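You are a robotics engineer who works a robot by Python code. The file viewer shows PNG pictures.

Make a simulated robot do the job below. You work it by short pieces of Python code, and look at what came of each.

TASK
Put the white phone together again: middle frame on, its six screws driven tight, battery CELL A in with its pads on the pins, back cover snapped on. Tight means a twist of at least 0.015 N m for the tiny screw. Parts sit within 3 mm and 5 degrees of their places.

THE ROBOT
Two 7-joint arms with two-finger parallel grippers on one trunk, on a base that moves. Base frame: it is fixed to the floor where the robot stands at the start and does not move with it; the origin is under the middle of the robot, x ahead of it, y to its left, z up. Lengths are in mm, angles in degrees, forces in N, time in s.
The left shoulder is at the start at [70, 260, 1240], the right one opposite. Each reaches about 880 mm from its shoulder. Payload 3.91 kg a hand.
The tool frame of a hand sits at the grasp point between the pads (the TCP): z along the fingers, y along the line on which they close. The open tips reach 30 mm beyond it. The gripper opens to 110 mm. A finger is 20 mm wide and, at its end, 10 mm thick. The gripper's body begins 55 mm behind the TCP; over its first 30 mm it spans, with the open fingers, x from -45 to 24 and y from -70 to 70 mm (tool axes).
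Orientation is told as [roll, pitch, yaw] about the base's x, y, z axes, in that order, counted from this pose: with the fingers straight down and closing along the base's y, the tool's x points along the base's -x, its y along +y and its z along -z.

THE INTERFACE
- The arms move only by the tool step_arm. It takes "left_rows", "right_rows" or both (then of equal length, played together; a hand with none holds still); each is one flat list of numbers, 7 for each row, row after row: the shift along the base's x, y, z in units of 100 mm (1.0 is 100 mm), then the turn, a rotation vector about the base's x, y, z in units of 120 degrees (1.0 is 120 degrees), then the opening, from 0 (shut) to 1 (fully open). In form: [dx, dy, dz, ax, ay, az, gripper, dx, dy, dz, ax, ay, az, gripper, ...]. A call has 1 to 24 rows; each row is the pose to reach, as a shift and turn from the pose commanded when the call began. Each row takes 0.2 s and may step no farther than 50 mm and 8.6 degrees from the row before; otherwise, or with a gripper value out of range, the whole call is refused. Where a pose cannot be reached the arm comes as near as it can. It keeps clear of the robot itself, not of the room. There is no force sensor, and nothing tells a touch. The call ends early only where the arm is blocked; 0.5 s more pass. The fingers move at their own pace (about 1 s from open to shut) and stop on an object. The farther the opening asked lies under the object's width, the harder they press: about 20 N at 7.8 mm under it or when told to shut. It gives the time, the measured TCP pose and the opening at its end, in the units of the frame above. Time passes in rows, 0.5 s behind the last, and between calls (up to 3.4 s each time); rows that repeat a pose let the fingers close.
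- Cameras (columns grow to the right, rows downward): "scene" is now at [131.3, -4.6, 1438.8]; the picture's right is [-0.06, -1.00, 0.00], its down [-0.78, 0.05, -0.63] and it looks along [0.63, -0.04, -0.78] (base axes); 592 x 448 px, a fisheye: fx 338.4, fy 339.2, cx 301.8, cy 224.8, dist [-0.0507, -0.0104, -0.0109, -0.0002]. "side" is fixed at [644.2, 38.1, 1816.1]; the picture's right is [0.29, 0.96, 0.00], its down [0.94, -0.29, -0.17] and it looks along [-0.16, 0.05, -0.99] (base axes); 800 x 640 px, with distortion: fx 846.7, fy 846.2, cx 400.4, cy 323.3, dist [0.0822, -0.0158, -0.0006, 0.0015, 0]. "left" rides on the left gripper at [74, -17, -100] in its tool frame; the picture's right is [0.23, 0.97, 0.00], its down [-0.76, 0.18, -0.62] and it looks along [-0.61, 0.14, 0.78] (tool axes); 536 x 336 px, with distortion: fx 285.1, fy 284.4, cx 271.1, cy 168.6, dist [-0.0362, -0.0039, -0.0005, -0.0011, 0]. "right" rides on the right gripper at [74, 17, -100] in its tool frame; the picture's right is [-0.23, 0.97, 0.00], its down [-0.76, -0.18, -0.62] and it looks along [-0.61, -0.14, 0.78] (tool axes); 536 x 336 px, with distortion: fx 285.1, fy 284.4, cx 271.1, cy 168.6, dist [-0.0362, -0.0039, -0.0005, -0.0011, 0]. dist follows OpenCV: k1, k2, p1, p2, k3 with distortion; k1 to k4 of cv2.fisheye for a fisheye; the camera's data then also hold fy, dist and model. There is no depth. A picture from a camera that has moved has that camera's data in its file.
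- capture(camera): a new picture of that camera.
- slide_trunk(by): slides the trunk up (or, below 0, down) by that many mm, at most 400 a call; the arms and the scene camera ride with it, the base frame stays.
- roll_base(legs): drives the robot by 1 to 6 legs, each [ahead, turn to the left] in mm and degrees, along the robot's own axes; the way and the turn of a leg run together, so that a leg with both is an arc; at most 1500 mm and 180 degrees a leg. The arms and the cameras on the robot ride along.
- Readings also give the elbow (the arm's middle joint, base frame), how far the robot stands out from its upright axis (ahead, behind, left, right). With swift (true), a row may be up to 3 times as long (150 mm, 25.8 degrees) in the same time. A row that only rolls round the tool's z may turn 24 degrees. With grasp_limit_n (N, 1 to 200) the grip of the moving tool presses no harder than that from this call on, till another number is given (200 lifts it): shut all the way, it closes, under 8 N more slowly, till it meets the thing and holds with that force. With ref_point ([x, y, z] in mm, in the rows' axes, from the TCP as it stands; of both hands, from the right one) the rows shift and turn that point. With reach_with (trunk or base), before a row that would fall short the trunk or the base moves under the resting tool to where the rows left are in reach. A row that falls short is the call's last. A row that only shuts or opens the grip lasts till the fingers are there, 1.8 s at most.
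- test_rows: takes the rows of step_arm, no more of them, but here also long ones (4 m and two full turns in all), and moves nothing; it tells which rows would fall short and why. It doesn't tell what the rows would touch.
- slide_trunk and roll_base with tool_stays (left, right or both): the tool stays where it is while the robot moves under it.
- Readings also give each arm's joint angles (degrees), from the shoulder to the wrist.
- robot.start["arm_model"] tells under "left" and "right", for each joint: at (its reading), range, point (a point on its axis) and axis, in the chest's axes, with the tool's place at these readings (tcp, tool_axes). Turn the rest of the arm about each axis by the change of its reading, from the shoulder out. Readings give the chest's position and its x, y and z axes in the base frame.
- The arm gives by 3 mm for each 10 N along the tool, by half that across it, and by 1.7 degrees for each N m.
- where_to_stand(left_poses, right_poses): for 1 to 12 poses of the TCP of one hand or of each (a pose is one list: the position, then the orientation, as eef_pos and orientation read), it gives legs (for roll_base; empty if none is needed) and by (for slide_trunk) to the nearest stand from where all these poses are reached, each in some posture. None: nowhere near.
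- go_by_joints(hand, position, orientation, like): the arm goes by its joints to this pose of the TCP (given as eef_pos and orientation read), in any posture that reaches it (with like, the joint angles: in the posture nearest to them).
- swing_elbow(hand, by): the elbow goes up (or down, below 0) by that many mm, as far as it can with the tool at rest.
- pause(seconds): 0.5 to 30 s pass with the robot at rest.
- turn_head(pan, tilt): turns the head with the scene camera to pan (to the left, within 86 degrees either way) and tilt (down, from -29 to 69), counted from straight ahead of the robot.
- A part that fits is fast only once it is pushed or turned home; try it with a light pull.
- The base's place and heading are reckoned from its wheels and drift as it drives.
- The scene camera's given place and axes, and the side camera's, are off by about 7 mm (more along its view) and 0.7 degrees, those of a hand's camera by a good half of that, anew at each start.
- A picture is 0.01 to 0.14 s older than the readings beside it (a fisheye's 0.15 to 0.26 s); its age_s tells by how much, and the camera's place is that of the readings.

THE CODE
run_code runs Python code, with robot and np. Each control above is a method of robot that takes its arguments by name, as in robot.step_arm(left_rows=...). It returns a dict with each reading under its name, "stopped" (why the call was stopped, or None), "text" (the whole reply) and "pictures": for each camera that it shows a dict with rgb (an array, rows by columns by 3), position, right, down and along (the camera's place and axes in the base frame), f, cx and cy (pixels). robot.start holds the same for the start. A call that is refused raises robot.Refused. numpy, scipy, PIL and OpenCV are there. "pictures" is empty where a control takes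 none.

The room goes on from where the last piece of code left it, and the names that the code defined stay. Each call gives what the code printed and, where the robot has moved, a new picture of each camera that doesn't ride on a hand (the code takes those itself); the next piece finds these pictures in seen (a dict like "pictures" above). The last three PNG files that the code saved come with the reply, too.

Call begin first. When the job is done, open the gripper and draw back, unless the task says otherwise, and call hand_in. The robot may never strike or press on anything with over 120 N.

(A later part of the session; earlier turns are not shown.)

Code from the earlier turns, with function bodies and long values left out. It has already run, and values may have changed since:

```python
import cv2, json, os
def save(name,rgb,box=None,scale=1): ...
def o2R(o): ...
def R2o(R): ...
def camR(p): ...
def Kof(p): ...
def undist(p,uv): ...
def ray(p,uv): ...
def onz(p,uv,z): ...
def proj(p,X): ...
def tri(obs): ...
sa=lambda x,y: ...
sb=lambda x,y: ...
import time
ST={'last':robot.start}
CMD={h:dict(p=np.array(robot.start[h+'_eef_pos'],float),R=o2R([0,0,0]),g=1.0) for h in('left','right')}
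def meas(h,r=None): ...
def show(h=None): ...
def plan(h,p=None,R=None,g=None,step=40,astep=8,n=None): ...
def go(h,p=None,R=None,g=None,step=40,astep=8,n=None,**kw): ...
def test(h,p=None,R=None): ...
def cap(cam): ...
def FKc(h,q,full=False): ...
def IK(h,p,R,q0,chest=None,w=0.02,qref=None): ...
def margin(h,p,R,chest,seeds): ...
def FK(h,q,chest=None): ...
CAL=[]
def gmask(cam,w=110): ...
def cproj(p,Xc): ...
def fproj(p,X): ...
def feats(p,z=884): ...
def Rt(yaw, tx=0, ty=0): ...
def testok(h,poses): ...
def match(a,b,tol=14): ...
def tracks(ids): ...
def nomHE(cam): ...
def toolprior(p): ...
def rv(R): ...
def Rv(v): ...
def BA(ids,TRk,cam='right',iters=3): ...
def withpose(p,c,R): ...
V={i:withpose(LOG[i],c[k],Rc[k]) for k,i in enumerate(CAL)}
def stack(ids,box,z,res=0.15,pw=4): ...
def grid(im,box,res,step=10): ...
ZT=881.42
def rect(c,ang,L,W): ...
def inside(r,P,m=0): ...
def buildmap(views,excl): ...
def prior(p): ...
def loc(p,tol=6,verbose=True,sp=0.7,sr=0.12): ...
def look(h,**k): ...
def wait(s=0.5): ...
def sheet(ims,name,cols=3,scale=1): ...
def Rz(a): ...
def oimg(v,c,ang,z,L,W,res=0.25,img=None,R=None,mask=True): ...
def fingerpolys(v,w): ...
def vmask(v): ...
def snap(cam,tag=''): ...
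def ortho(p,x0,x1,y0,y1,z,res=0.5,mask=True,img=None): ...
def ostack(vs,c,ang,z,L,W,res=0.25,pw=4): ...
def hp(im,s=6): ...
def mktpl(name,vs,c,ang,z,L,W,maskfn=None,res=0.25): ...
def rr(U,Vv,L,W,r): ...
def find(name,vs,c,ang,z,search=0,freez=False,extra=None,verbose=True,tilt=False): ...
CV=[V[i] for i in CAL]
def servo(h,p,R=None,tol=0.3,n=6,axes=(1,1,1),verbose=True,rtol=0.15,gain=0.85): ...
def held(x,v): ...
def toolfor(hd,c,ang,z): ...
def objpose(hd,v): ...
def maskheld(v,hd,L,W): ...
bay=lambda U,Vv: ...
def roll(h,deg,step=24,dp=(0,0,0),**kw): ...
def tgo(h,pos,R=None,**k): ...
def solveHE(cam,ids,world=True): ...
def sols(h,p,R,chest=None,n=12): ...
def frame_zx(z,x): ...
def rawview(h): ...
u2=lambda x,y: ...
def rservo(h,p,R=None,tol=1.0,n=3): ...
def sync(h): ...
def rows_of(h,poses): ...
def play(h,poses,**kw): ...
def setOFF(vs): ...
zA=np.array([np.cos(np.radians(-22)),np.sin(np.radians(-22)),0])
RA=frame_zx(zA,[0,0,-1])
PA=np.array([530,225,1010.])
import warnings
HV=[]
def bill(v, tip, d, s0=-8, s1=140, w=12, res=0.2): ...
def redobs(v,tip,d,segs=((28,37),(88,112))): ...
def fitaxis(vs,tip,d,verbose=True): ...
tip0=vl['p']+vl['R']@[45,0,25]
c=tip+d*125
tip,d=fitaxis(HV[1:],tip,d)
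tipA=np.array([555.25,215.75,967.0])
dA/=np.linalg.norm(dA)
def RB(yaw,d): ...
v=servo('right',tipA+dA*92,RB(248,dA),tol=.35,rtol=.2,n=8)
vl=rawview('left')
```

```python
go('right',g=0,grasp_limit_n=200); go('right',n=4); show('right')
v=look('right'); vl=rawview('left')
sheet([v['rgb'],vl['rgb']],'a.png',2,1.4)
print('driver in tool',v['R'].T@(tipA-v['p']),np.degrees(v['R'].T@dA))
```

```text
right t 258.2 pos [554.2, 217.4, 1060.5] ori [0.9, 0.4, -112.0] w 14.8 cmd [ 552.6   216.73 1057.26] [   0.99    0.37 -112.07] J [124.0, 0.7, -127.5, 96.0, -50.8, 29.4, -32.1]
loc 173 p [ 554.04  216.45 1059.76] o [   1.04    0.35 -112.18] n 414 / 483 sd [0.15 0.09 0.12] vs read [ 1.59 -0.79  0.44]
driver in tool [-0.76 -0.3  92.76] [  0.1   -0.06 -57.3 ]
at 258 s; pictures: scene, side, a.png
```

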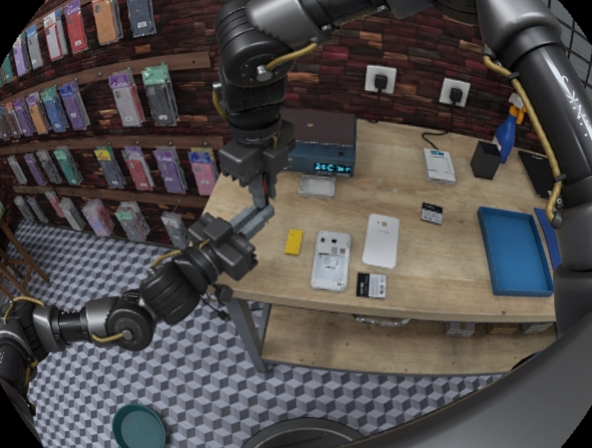

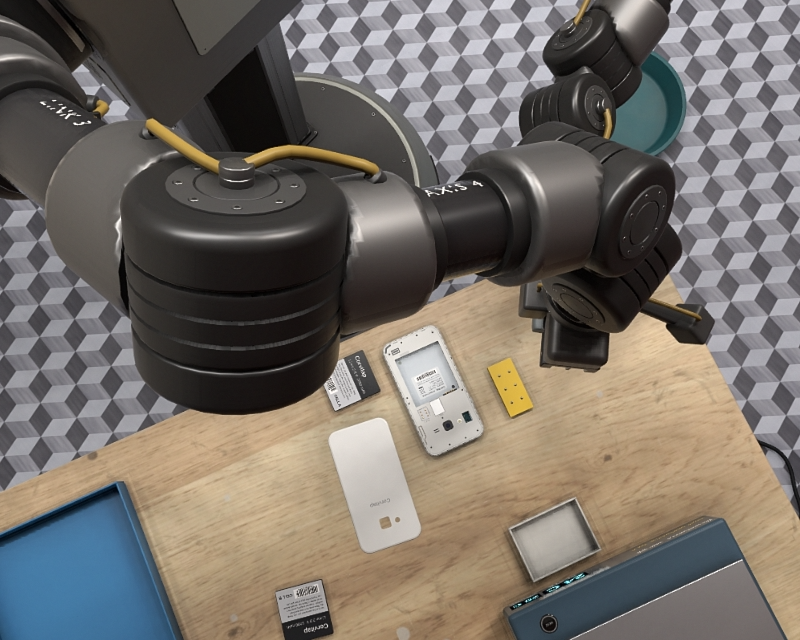

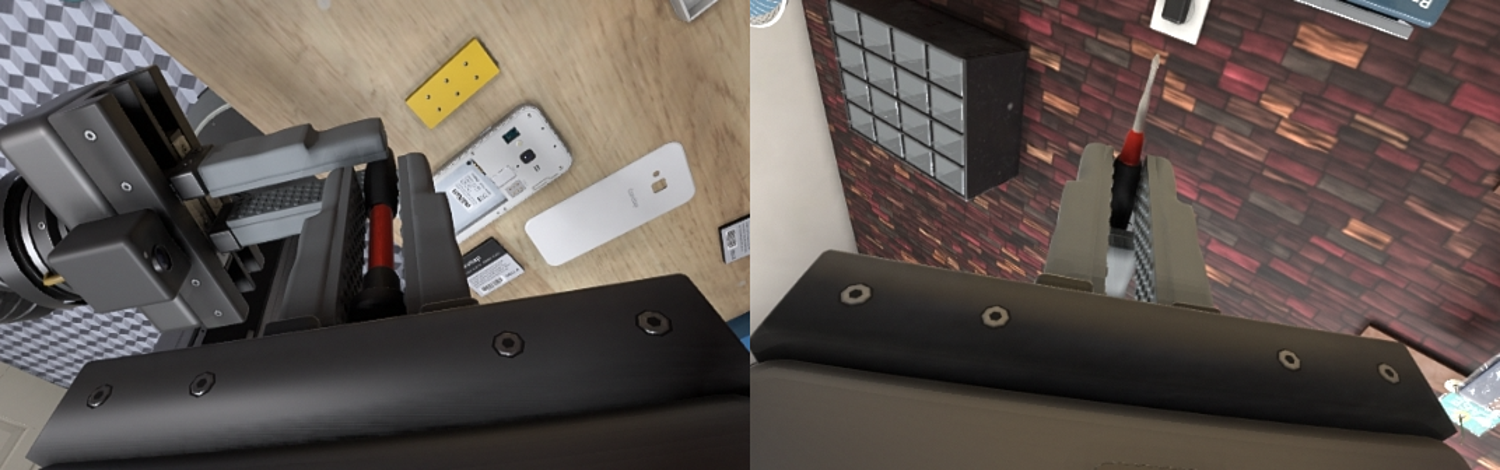

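```python
go('left',g=16/110); go('left',n=3); v1=rawview('left'); show()
go('left',g=60/110); go('left',n=2)
tgo('left',PA-zA*22+[0,0,-5]); v2=rawview('left'); v=look('right')
sheet([v1['rgb'],v2['rgb'],v['rgb']],'a.png',2,1.4); show()
```

```text
left t 259.7 pos [530.2, 227.3, 1011.3] ori [26.3, -89.7, -48.0] w 16.0 cmd [ 530.  225. 1010.] [-22. -90.   0.] J [54.7, 29.3, -95.4, 116.4, 28.5, -25.7, 47.3]
right t 259.7 pos [554.2, 217.4, 1060.4] ori [0.9, 0.4, -112.0] w 14.8 cmd [ 552.6   216.73 1057.26] [   0.99    0.37 -112.07] J [124.0, 0.7, -127.5, 96.0, -50.8, 29.4, -32.1]
loc 177 p [ 554.27  215.65 1059.2 ] o [   1.07    0.35 -112.16] n 445 / 512 sd [0.14 0.08 0.12] vs read [ 1.33 -0.02  0.26]
left t 261.8 pos [509.7, 235.3, 1006.4] ori [20.5, -89.6, -42.2] w 59.5 cmd [ 509.6   233.24 1005.  ] [-22. -90.   0.] J [52.8, 32.2, -95.7, 119.3, 29.6, -24.8, 45.1]
right t 261.8 pos [554.0, 216.9, 1058.8] ori [0.9, 0.4, -112.0] w 14.8 cmd [ 552.6   216.73 1057.26] [   0.99    0.37 -112.07] J [124.0, 0.8, -127.5, 96.1, -50.8, 29.3, -32.1]
at 262 s; pictures: scene, side, a.png
```

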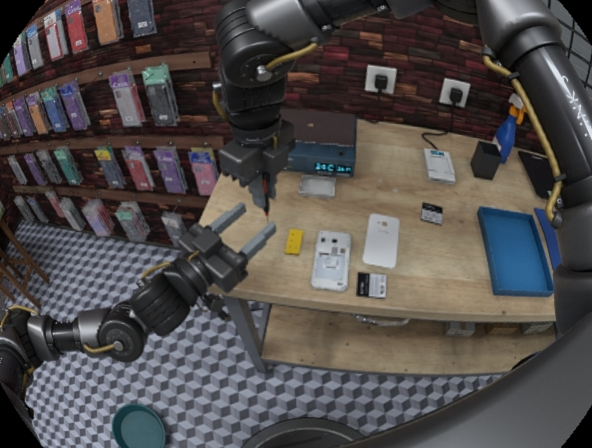

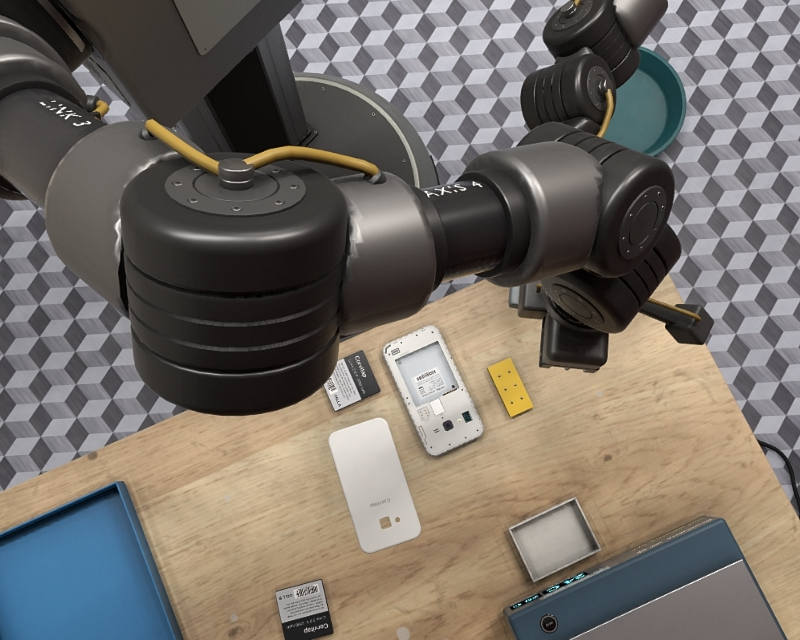

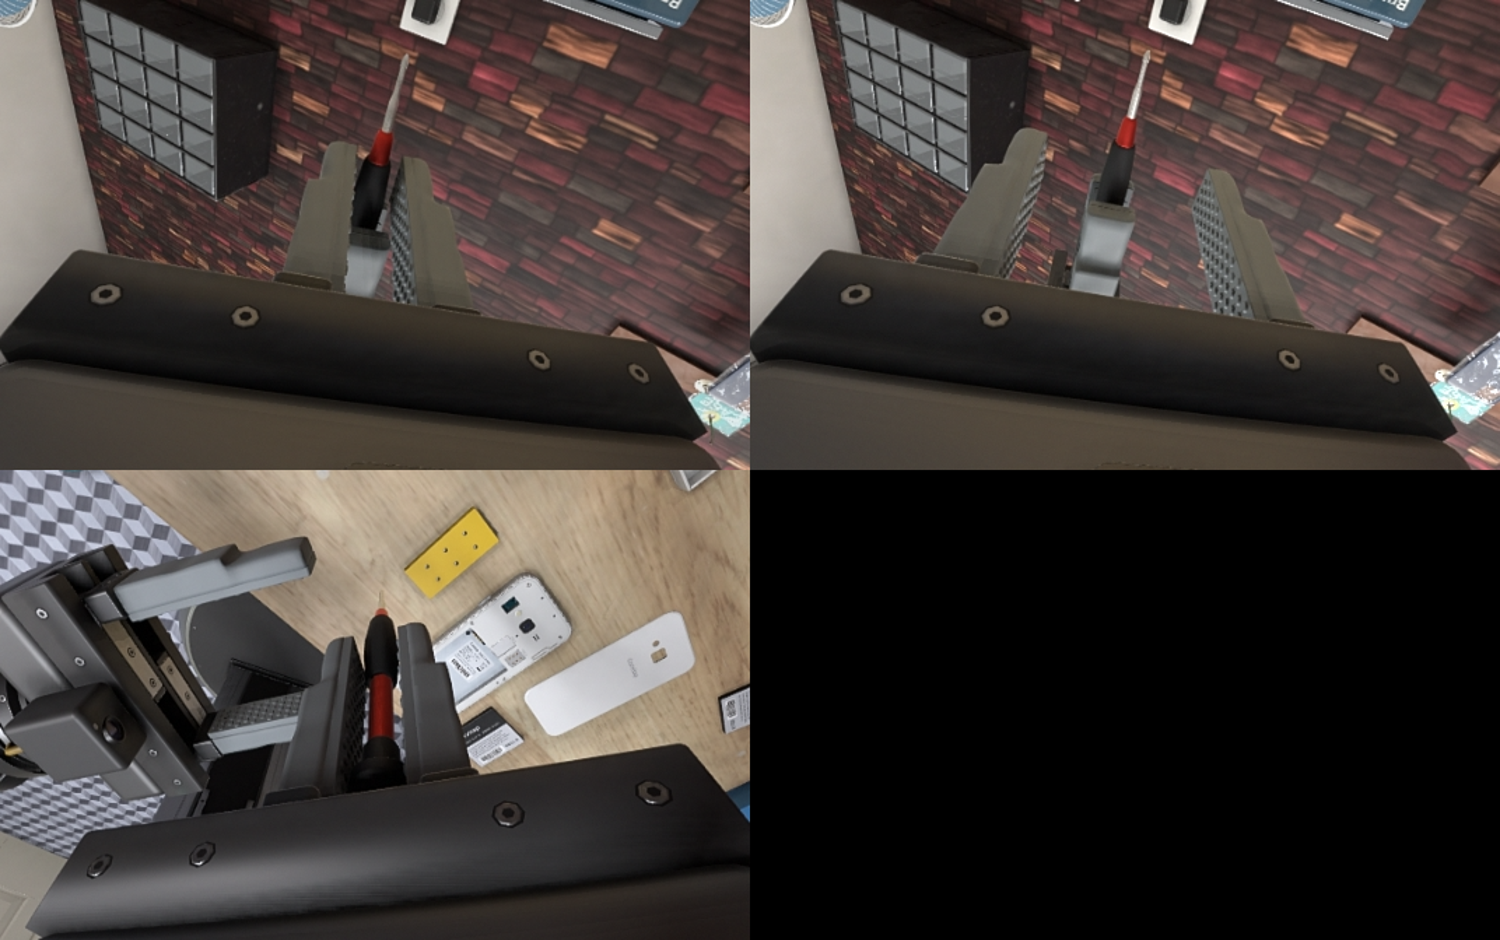

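```python
def RL(az,al):
    z=Rz(az)@[np.cos(np.radians(al)),0,-np.sin(np.radians(al))]; return frame_zx(z,[0,0,1])
def Lpose(tipxy,az,al,back=0,h=12):
    R=RL(az,al); f=np.array([tipxy[0],tipxy[1],ZT+h])-Rz(az)[:,0]*back
    return f-R[:,2]*29.2,R
for az,al in [(-20,25),(-45,25),(-70,25),(-82,30),(-45,35)]:
  for t in ((590,182),(560,110)):
    p,R=Lpose(t,az,al,25,20); print(az,al,t,p); sols('left',p,R,None,6)
```

```text
-20 25 (590, 182) [541.64 199.6  913.76]
    [  36.   20.  -65.  110.  -15.  -43. -130.] elbow(chest) [ 297.  361. -287.] margin 34.0
    [  47.   23.  -81.  110.   -6.  -42. -122.] elbow(chest) [ 338.  377. -242.] margin 34.0
-20 25 (560, 110) [511.64 127.6  913.76]
    [  34.   15.  -76.  115.    1.  -53. -139.] elbow(chest) [ 287.  327. -304.] margin 29.0
-45 25 (590, 182) [553.61 218.39 913.76]
    [  54.   25.  -75.   97.  -28.   -7. -123.] elbow(chest) [ 361.  391. -205.] margin 47.0
-45 25 (560, 110) [523.61 146.39 913.76]
    [  51.   21.  -79.  106.  -23.  -19. -121.] elbow(chest) [ 358.  368. -222.] margin 38.0
-70 25 (590, 182) [572.4  230.36 913.76]
    [  72.   18.  -97.   75.  -25.   32. -127.] elbow(chest) [ 420.  347. -119.] margin 41.0
-70 25 (560, 110) [542.4  158.36 913.76]
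    [  62.   16.  -82.   85.  -37.   16. -131.] elbow(chest) [ 399.  337. -172.] margin 39.0
-82 30 (590, 182) [583.   231.8  916.02]
    [  80.    9. -109.   62.  -24.   48. -129.] elbow(chest) [441. 292. -75.] margin 32.0
-82 30 (560, 110) [553.   159.8  916.02]
    [  76.   10. -101.   76.  -30.   33. -128.] elbow(chest) [435. 296. -98.] margin 33.0
-45 35 (590, 182) [555.41 216.59 918.17]
    [  59.   22.  -74.   98.  -40.  -14. -115.] elbow(chest) [ 384.  373. -181.] margin 44.0
-45 35 (560, 110) [525.41 144.59 918.17]
    [  56.   17.  -76.  106.  -39.  -25. -111.] elbow(chest) [ 380.  345. -202.] margin 38.0
at 262 s; pictures: none, as the robot has not moved
```

```python
tgo('right',[590,130,1050],[0,0,200],step=20)
tgo('left',[490,275,1010],RA,g=1)
roll('left',-90,15); show('left')
```

```text
left t 266.0 pos [490.8, 275.8, 1010.9] ori [-89.8, -0.1, 68.0] w 109.7 cmd [ 490.  275. 1010.] [-90.  -0.  68.] J [50.9, 39.4, -90.8, 121.2, 24.2, -20.0, 137.9]
at 266 s; pictures: scene, side
```

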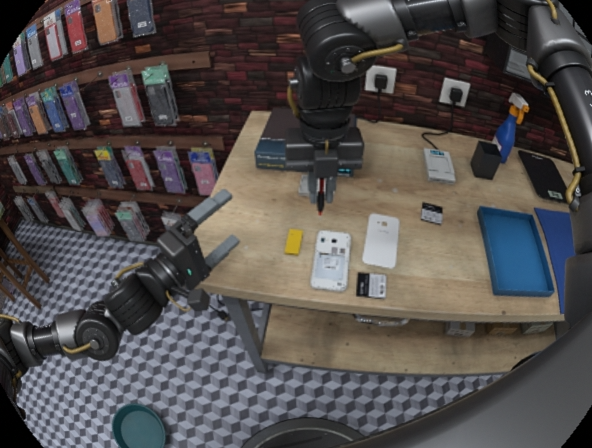

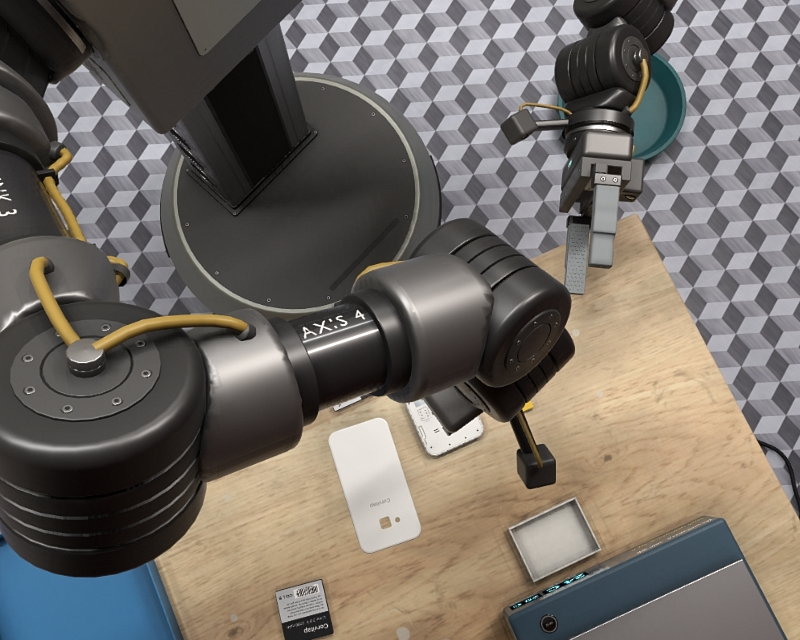

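```python
roll('left',270,15); show('left')
p,R=Lpose((590,182),-55,25,25,22)
tgo('left',p+[-15,20,50],R); tgo('left',p,R,step=15); show('left')
vl=look('left'); save('a.png',vl['rgb'],None,2)
```

```text
left t 270.1 pos [490.7, 276.4, 1011.9] ori [-135.4, 89.6, 22.5] w 109.7 cmd [ 490.  275. 1010.] [-158.   90.    0.] J [62.9, 38.0, -109.4, 121.1, 38.1, -20.6, -130.0]
left t 273.2 pos [562.2, 224.5, 919.5] ori [0.1, 65.3, 125.3] w 109.7 cmd [560.48 224.16 915.76] [  0.  65. 125.] J [80.1, 21.0, -117.0, 91.0, 2.8, 10.8, -106.0]
loc 178 p [563.36 223.13 920.05] o [  0.09  65.32 125.21] n 205 / 248 sd [0.07 0.04 0.1 ] vs read [ 2.   -1.21  1.87]
at 273 s; pictures: scene, side, a.png
```

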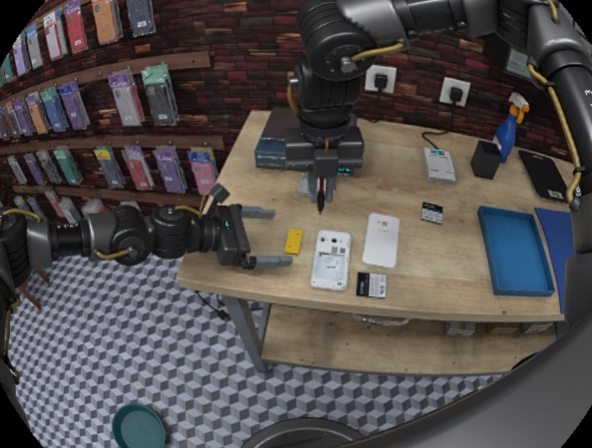

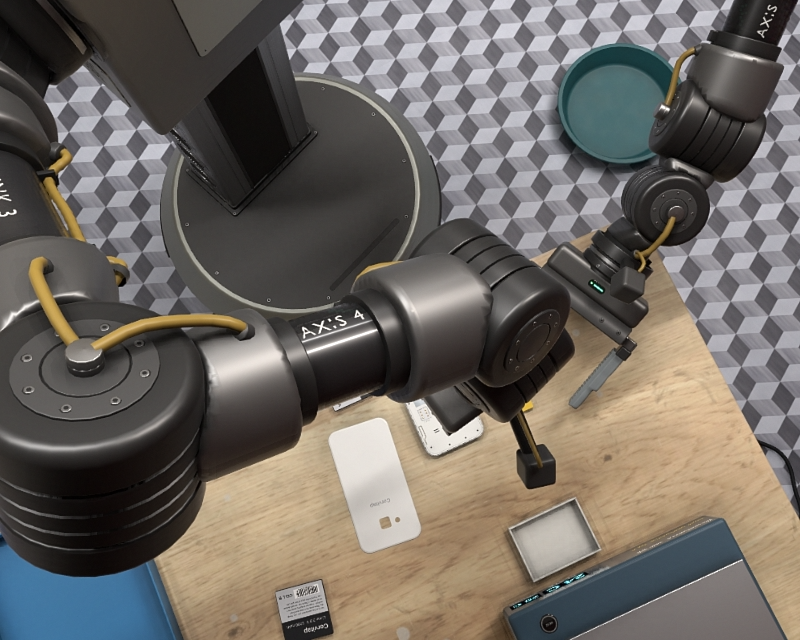

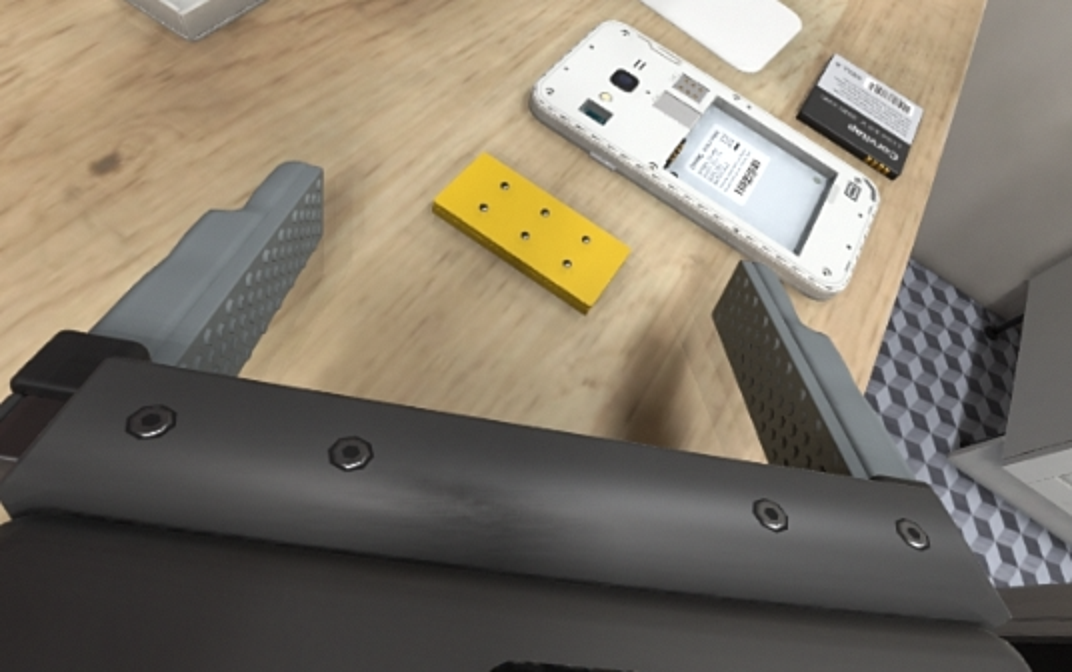

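```python
TIP=np.array([-.5,-.2,92.7]);DD=np.array([0,0,-1.])
tgo('right',[589,186,1020],[0,0,200],step=20); tgo('right',[589,186,995],[0,0,200],step=12)
PR=[]
for yaw in (200,245,290,335,245,155,110,65):
    if not tgo('right',[589,186,995],[0,0,yaw]): break
    v=look('right',verbose=False); vl=look('left',verbose=False); PR.append((v,vl)); print(v['p'],R2o(v['R']),v['n'],v['sd'][:3],vl['p'],vl['n'])
def drv(v): return v['p']+v['R']@TIP,v['R']@DD
sheet([bill(vl,*drv(v),-8,60,8,.1)[0] for v,vl in PR]+[bill(v,*drv(v),-8,60,8,.1)[0] for v,vl in PR[:2]],'a.png',10,1)
sheet([PR[0][0]['rgb'],PR[0][1]['rgb']],'b.png',2,1.4)
```

```text
[589.41 185.03 995.95] [  -0.09    0.   -160.08] 112 [0.19 0.13 0.15] [563.2  223.5  920.26] 162
[589.71 185.13 995.75] [  -0.16    0.03 -114.87] 235 [0.13 0.09 0.09] [563.6  223.28 919.79] 184
[590.32 185.67 996.22] [ -0.08  -0.15 -69.85] 170 [0.13 0.12 0.1 ] [563.4  223.61 919.63] 195
[589.58 185.23 997.22] [ -0.05  -0.11 -24.9 ] 234 [0.14 0.07 0.08] [562.96 223.78 919.81] 180
[590.2  185.19 996.11] [  -0.12   -0.23 -115.18] 223 [0.13 0.1  0.08] [563.12 223.5  919.72] 182
[590.08 185.88 996.04] [ -0.08   0.16 154.79] 156 [0.18 0.17 0.08] [562.71 223.83 920.11] 185
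[590.04 186.68 996.47] [ -0.21   0.07 109.67] 194 [0.17 0.12 0.07] [562.94 223.91 919.81] 171
[590.87 186.42 995.87] [-0.26  0.11 64.77] 196 [0.12 0.15 0.13] [563.37 223.53 919.74] 183
at 289 s; pictures: scene, side, a.png, b.png
```

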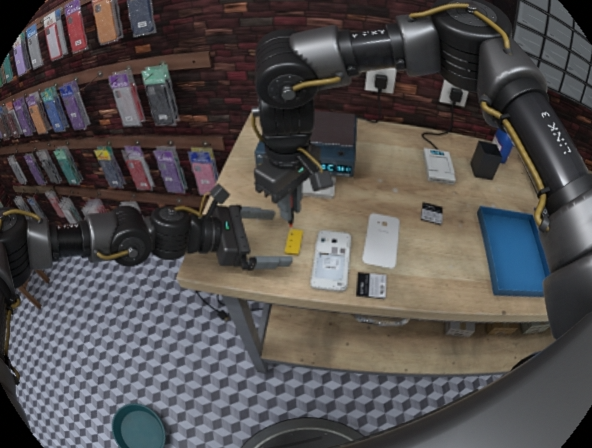

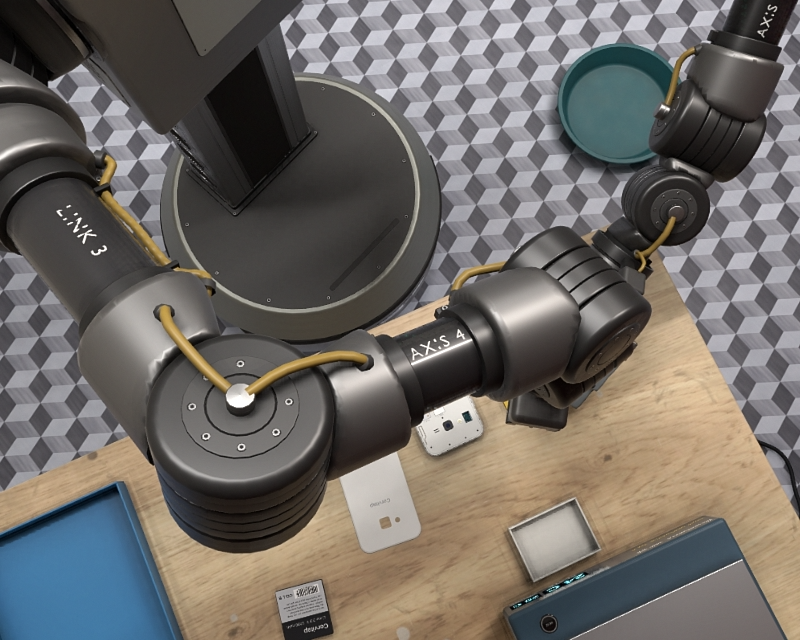

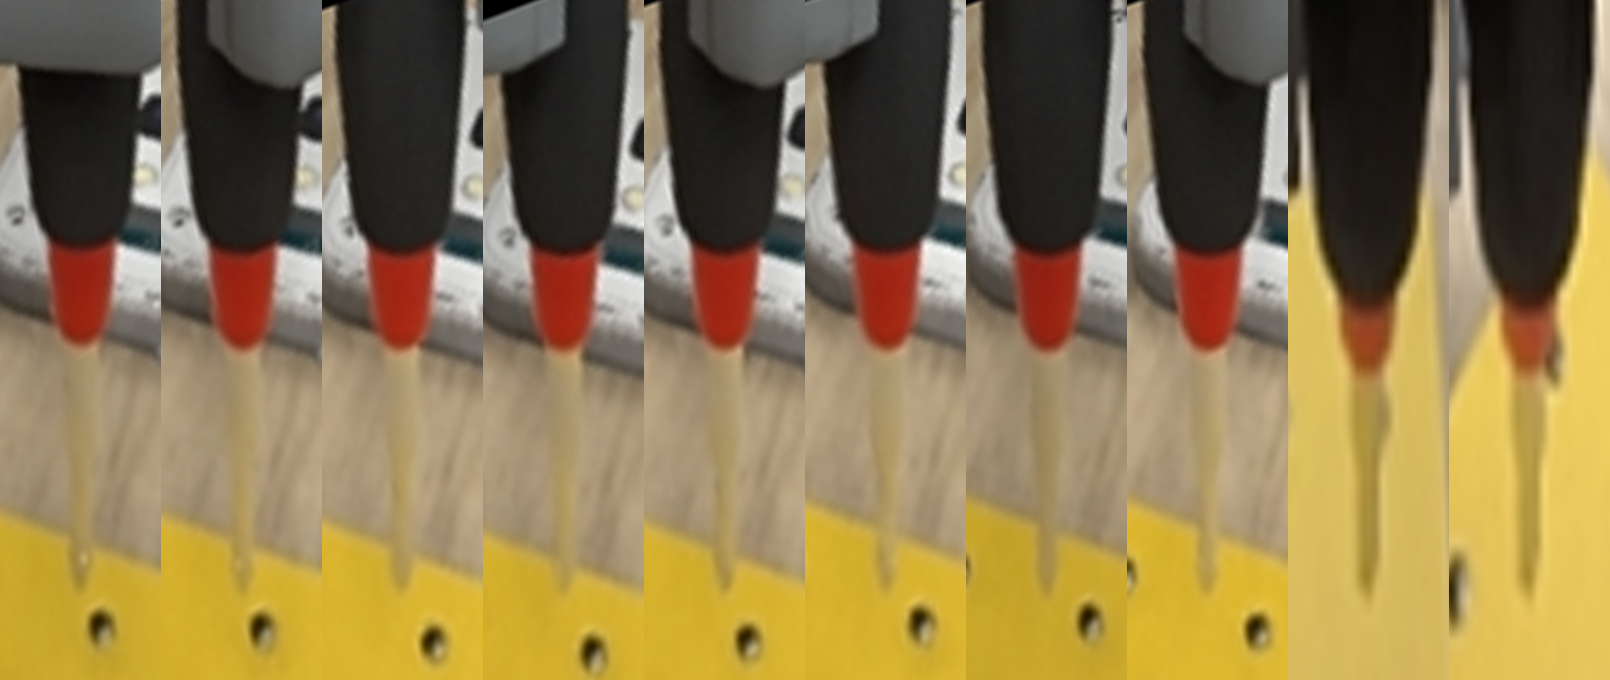

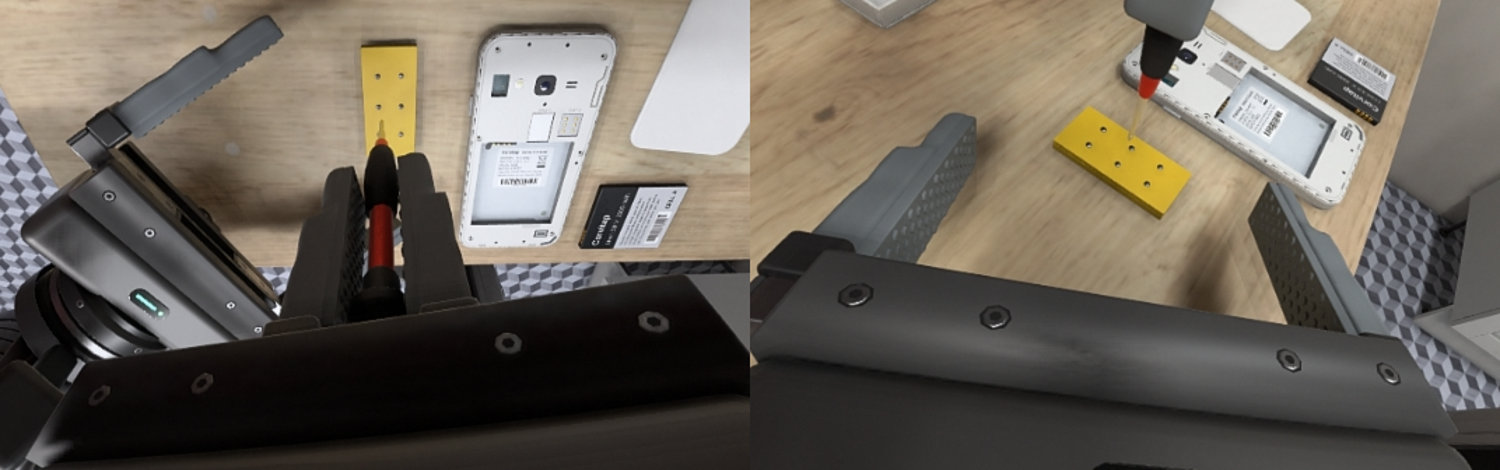

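```python
def nose(v,tip,d):
    im,ss,ts,n=bill(v,tip,d,14,42,7,.1);f=im.astype(float);red=(f[...,0]-f[...,1])/(f[...,0]+25)
    w=np.clip((red-.25)/.2,0,1)
    if w.sum()*.01<15: return None
    return (w.sum(0)@ts)/w.sum(),(w.sum(1)@ss)/w.sum(),n,w.sum()*.01
A=[];b=[]
for v,vl in PR:
    for c_ in (v,vl):
        t,s,n,ar=nose(c_,*drv(v)); print(c_['cam'],round(t,2),round(s,2),round(ar),end=' | ')
        A.append(list((v['R'].T@n)[:2])+[c_ is vl]);b.append(t)
    print()
x=np.linalg.lstsq(np.array(A,float),np.array(b),rcond=None)[0];print(x,(np.array(A,float)@x-b).std())
def yblob(v,P,r=3.2):
    n=P-v['position'];n/=np.linalg.norm(n);e1=np.cross(n,[0,0,1.]);e1/=np.linalg.norm(e1);e2=np.cross(n,e1)
    a=np.arange(-r,r+.01,.1);A_,B_=np.meshgrid(a,a);uv=fproj(v,(P+A_[...,None]*e1+B_[...,None]*e2).reshape(-1,3)).reshape(*A_.shape,2).astype(np.float32)
    if cv2.remap(vmask(v),uv[...,0],uv[...,1],cv2.INTER_NEAREST).min()==0: return None
    im=cv2.remap(v['rgb'],uv[...,0],uv[...,1],cv2.INTER_CUBIC);f=im.astype(float);y=(f[...,0]+f[...,1])/2-f[...,2]
    ring=np.hypot(A_,B_)>r-.6;bg=np.median(y[ring])
    if bg<60 or y[ring].std()>.12*bg: return None
    w=np.clip((1-y/bg-.2)/.6,0,1)*(np.hypot(A_,B_)<r-.6)
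    if w.sum()*.01<1: return None
    return fproj(v,P+e1*(w*A_).sum()/w.sum()+e2*(w*B_).sum()/w.sum()),w.sum()*.01,im
SCR=[]
allv=[V[i] for i in V if 'p' in V[i] and (i in CAL or V[i].get('n',0)>100)]
for xy in [(605,191),(607,179),(589,189),(591,177),(573,186.5),(574.5,174.5)]:
    P=np.array([*xy,888.8])
    for it in range(3):
        ob=[(v,yblob(v,P)) for v in allv if np.linalg.norm(v['position']-P)<260]; ob=[(v,o) for v,o in ob if o]
        P,res=tri([(v,o[0]) for v,o in ob])
    SCR.append(P); print(P,len(ob),np.std(res).round(2),np.median([o[1] for v,o in ob]).round(1))
SCR=np.array(SCR)
sheet([o[2] for v,o in ob[::3]][:24],'a.png',12,1.8)
```

```text
right -0.13 26.93 24 | left 0.08 31.21 56 | 
right -0.08 27.12 26 | left 0.14 30.74 56 | 
right -0.15 27.01 25 | left -0.13 30.68 57 | 
right -0.09 26.88 25 | left 0.04 30.6 57 | 
right -0.09 27.02 25 | left 0.03 30.78 57 | 
right -0.08 26.87 24 | left 0.1 30.83 57 | 
right -0.14 26.88 23 | left 0.11 30.67 56 | 
right -0.17 27.03 25 | left 0.05 30.64 56 | 
[-0.05  0.09  0.05] 0.05231019172384176
[605.36 189.16 888.35] 76 0.08 4.2
[607.07 177.32 888.35] 75 0.09 4.4
[589.58 186.89 888.33] 80 0.08 4.0
[591.3  175.03 888.35] 80 0.09 4.1
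[573.8  184.62 888.34] 78 0.07 3.8
[575.52 172.77 888.34] 79 0.08 4.0
at 289 s; pictures: a.png
```

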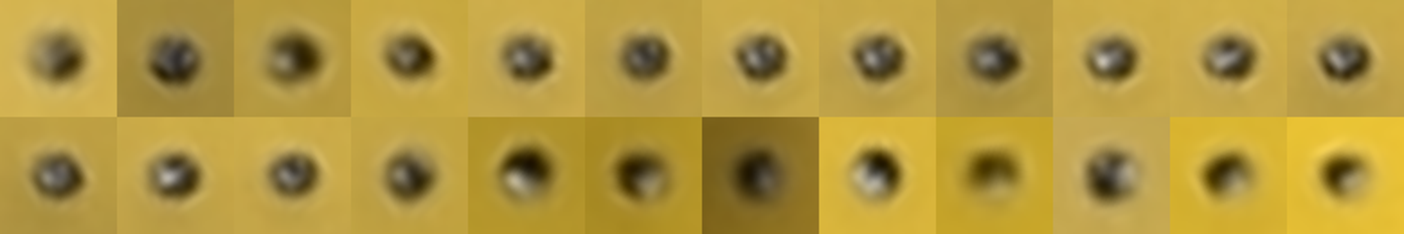

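```python
TIP=np.array([-.57,-.08,92.3])
def patch(v,P,r=3.2,res=.1):
    n=P-v['position'];n/=np.linalg.norm(n);e1=np.cross(n,[0,0,1.]);e1/=np.linalg.norm(e1);e2=np.cross(n,e1)
    a=np.arange(-r,r+.01,res);A_,B_=np.meshgrid(a,a);uv=fproj(v,(P+A_[...,None]*e1+B_[...,None]*e2).reshape(-1,3)).reshape(*A_.shape,2).astype(np.float32)
    ok=cv2.remap(vmask(v),uv[...,0],uv[...,1],cv2.INTER_NEAREST).min()>0
    return cv2.remap(v['rgb'],uv[...,0],uv[...,1],cv2.INTER_CUBIC),A_,B_,e1,e2,ok
def blob(v,P,kind):
    im,A_,B_,e1,e2,ok=patch(v,P,2.6)
    if not ok: return None
    f=im.astype(float)
    if kind=='brass':
        w=np.clip(((f[...,0]-f[...,2])/(f[...,0]+20)-.08)/.2,0,1)*(np.hypot(A_,B_)<2.4)
    else:
        g=f.mean(2);bg=np.percentile(g,70);w=np.clip((1-g/bg)-.3,0,1)*(np.hypot(A_,B_)<1.8)
    if w.sum()<5: return None
    return fproj(v,P+e1*(w*A_).sum()/w.sum()+e2*(w*B_).sum()/w.sum()),im
def triblob(vs,P,kind):
    P=np.array(P,float)
    for it in range(3):
        ob=[(v,blob(v,P,kind)) for v in vs if (v['position']-P)[2]/np.linalg.norm(v['position']-P)>.8]; ob=[(v,o) for v,o in ob if o]
        P,res=tri([(v,o[0]) for v,o in ob])
    return P,len(ob),np.std(res),[o[1] for v,o in ob]
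toobj=lambda P,c: (Rz(c[2]).T@np.r_[P[:2]-c[:2],0])[:2]
HOLE={};ims=[]
for nm,a,b in [('TL',(628.3,131.6),(656.6,-65.2)),('TR',(632,78),(660.5,-118.8)),('ML',(581.4,128.4),(609.9,-68.4)),('MR',(580.1,67.8),(608.6,-129)),('BL',(510.5,115),(539.2,-82)),('BR',(521.4,62.2),(549.9,-134.8))]:
    P,n,s,_=triblob(CV,[*a,885],'brass');Q,n2,s2,im=triblob(CV,[*b,885.5],'dark')
    pa=toobj(P,np.array([572.2,97.15,8]));pb=toobj(Q,np.array([600.7,-99.7,8]));HOLE[nm]=(pa+pb)/2
    print(nm,pa,P[2].round(2),n,s.round(2),'|',pb,Q[2].round(2),n2,s2.round(2)); ims+=im[:2]
sheet(ims,'a.png',12,2)
```

```text
TL [60.39 26.26] 886.15 10 0.1 | [60.33 26.42] 885.65 6 0.15
TR [ 56.63 -27.28] 886.15 9 0.06 | [ 56.66 -27.19] 885.6 4 0.06
ML [13.58 29.66] 886.18 12 0.09 | [13.49 29.81] 885.51 8 0.07
MR [  3.84 -30.16] 886.2 13 0.08 | [  3.77 -30.12] 885.37 6 0.05
BL [-58.1   26.15] 886.24 4 0.03 | [-58.34  26.17] 885.67 4 0.11
BR [-54.97 -27.63] 886.24 6 0.1 | [-55.08 -27.74] 885.89 2 0.06
at 289 s; pictures: a.png
```

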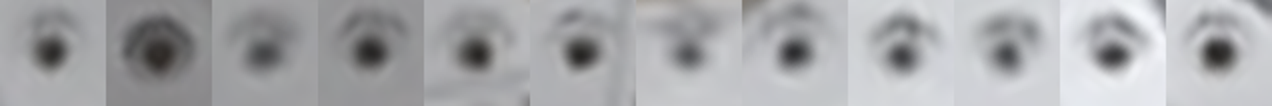

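```python
tgo('right',[589,186,995],[0,0,200])
def tipnow():
    v=look('right',verbose=False); return v,drv(v)[0]
v,t0_=tipnow();c0=CMD['right']['p'].copy();T0=time.time()
for d in [(0,0,0)]*4+[(.2,0,0)]*6+[(-.2,0,0)]*6+[(0,0,-.3)]*8+[(0,0,.3)]*4:
    go('right',CMD['right']['p']+d); v,t=tipnow(); print(CMD['right']['p']-c0,t-t0_,R2o(v['R']),ST['last']['right_joint angles'],ST['last']['chest position'][2],ST['last']['time'])
print(time.time()-T0)
```

```text
[0. 0. 0.] [-0.07 -0.41 -0.17] [   0.13   -0.03 -160.16] [114.7, 6.7, -128.0, 95.3, -53.3, 21.5, 8.8] 1234.8 293.6
[0. 0. 0.] [ 0.27 -0.85 -0.22] [   0.09   -0.   -160.22] [114.7, 6.7, -128.0, 95.3, -53.3, 21.5, 8.8] 1234.8 293.9
[0. 0. 0.] [ 0.17 -0.47  0.15] [   0.06    0.02 -160.24] [114.7, 6.7, -128.0, 95.3, -53.3, 21.5, 8.8] 1234.8 294.2
[0. 0. 0.] [ 0.12 -0.72 -0.33] [   0.11   -0.04 -160.21] [114.7, 6.7, -128.0, 95.3, -53.3, 21.5, 8.8] 1234.8 294.5
[0.2 0.  0. ] [ 0.09 -0.52 -0.12] [   0.14    0.03 -160.2 ] [114.7, 6.7, -128.0, 95.3, -53.3, 21.5, 8.8] 1234.8 294.8
[0.4 0.  0. ] [ 0.14 -0.77 -0.33] [   0.11   -0.01 -160.24] [114.7, 6.7, -128.0, 95.3, -53.3, 21.5, 8.8] 1234.8 295.1
[0.6 0.  0. ] [ 0.88 -0.34  0.96] [   0.06   -0.04 -160.23] [114.8, 6.7, -128.0, 95.1, -53.3, 21.6, 8.7] 1234.8 295.7
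[0.8 0.  0. ] [ 0.46 -1.33  0.78] [   0.07    0.01 -160.27] [114.8, 6.9, -127.9, 95.4, -53.3, 21.4, 8.8] 1234.8 296.3
[1. 0. 0.] [ 0.31 -0.37  0.89] [   0.05   -0.   -160.22] [114.8, 6.7, -127.9, 95.2, -53.4, 21.6, 8.8] 1234.8 296.8
[1.2 0.  0. ] [ 0.63 -1.1   0.96] [   0.1    -0.06 -160.22] [114.9, 6.9, -127.9, 95.3, -53.4, 21.6, 8.7] 1234.8 297.3
[1. 0. 0.] [ 0.69 -1.32  1.37] [   0.07    0.02 -160.25] [114.9, 6.9, -127.9, 95.3, -53.4, 21.6, 8.7] 1234.8 297.6
[0.8 0.  0. ] [ 0.8  -1.19  1.62] [  -0.01    0.02 -160.28] [114.9, 6.9, -127.9, 95.3, -53.4, 21.6, 8.7] 1234.8 297.9
[0.6 0.  0. ] [ 0.53 -1.2  -0.15] [   0.1    -0.05 -160.21] [114.7, 6.8, -127.9, 95.2, -53.3, 21.5, 8.7] 1234.8 298.4
[0.4 0.  0. ] [ 1.01 -0.9   0.81] [   0.06    0.04 -160.24] [114.8, 6.8, -127.9, 95.2, -53.4, 21.6, 8.7] 1234.8 298.9
[0.2 0.  0. ] [ 1.02 -0.63  0.85] [   0.11    0.04 -160.21] [114.8, 6.8, -127.9, 95.2, -53.4, 21.6, 8.7] 1234.8 299.2
[0. 0. 0.] [ 0.88 -0.77  0.49] [   0.12   -0.   -160.2 ] [114.8, 6.8, -127.9, 95.2, -53.4, 21.6, 8.7] 1234.8 299.5
[ 0.   0.  -0.3] [ 0.14 -0.85  1.3 ] [   0.09   -0.03 -160.22] [114.9, 6.8, -127.8, 95.3, -53.4, 21.5, 8.8] 1234.8 300.2
[ 0.   0.  -0.6] [ 0.47 -0.72  1.15] [   0.07   -0.   -160.24] [114.8, 6.8, -127.9, 95.2, -53.4, 21.6, 8.7] 1234.8 300.7
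[ 0.   0.  -0.9] [ 0.71 -0.5  -0.3 ] [   0.09   -0.03 -160.23] [114.6, 6.7, -127.9, 95.1, -53.4, 21.5, 8.7] 1234.8 301.1
[ 0.   0.  -1.2] [ 0.59 -0.39 -0.69] [   0.12   -0.08 -160.18] [114.6, 6.7, -127.9, 95.1, -53.4, 21.5, 8.7] 1234.8 301.4
[ 0.   0.  -1.5] [ 0.75 -1.25 -0.71] [   0.09    0.   -160.22] [114.6, 6.9, -127.9, 95.3, -53.4, 21.3, 8.7] 1234.8 302.1
[ 0.   0.  -1.8] [ 0.02 -2.6  -1.45] [   0.12   -0.02 -160.26] [114.6, 7.0, -127.9, 95.6, -53.4, 21.1, 8.9] 1234.8 302.5
[ 0.   0.  -2.1] [ 1.16 -1.92 -1.07] [   0.06   -0.03 -160.2 ] [114.6, 7.0, -128.0, 95.3, -53.4, 21.3, 8.6] 1234.8 303.0
[ 0.   0.  -2.4] [ 0.14 -1.23 -1.59] [   0.09   -0.03 -160.21] [114.5, 6.8, -127.9, 95.3, -53.4, 21.2, 8.8] 1234.8 303.5
[ 0.   0.  -2.1] [ 0.08 -1.08 -1.75] [   0.15   -0.03 -160.19] [114.5, 6.8, -127.9, 95.3, -53.4, 21.2, 8.8] 1234.8 303.8
[ 0.   0.  -1.8] [ 0.05 -1.49 -2.01] [   0.07   -0.08 -160.23] [114.5, 6.8, -127.9, 95.3, -53.4, 21.2, 8.8] 1234.8 304.1
[ 0.   0.  -1.5] [ 0.24 -1.39 -1.53] [   0.03    0.   -160.25] [114.5, 6.9, -127.9, 95.3, -53.4, 21.2, 8.8] 1234.8 304.4
[ 0.   0.  -1.2] [ 0.47 -1.16 -0.7 ] [   0.06    0.02 -160.25] [114.6, 6.9, -127.9, 95.3, -53.4, 21.3, 8.7] 1234.8 304.8
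49.928359031677246
at 305 s; pictures: scene, side
```

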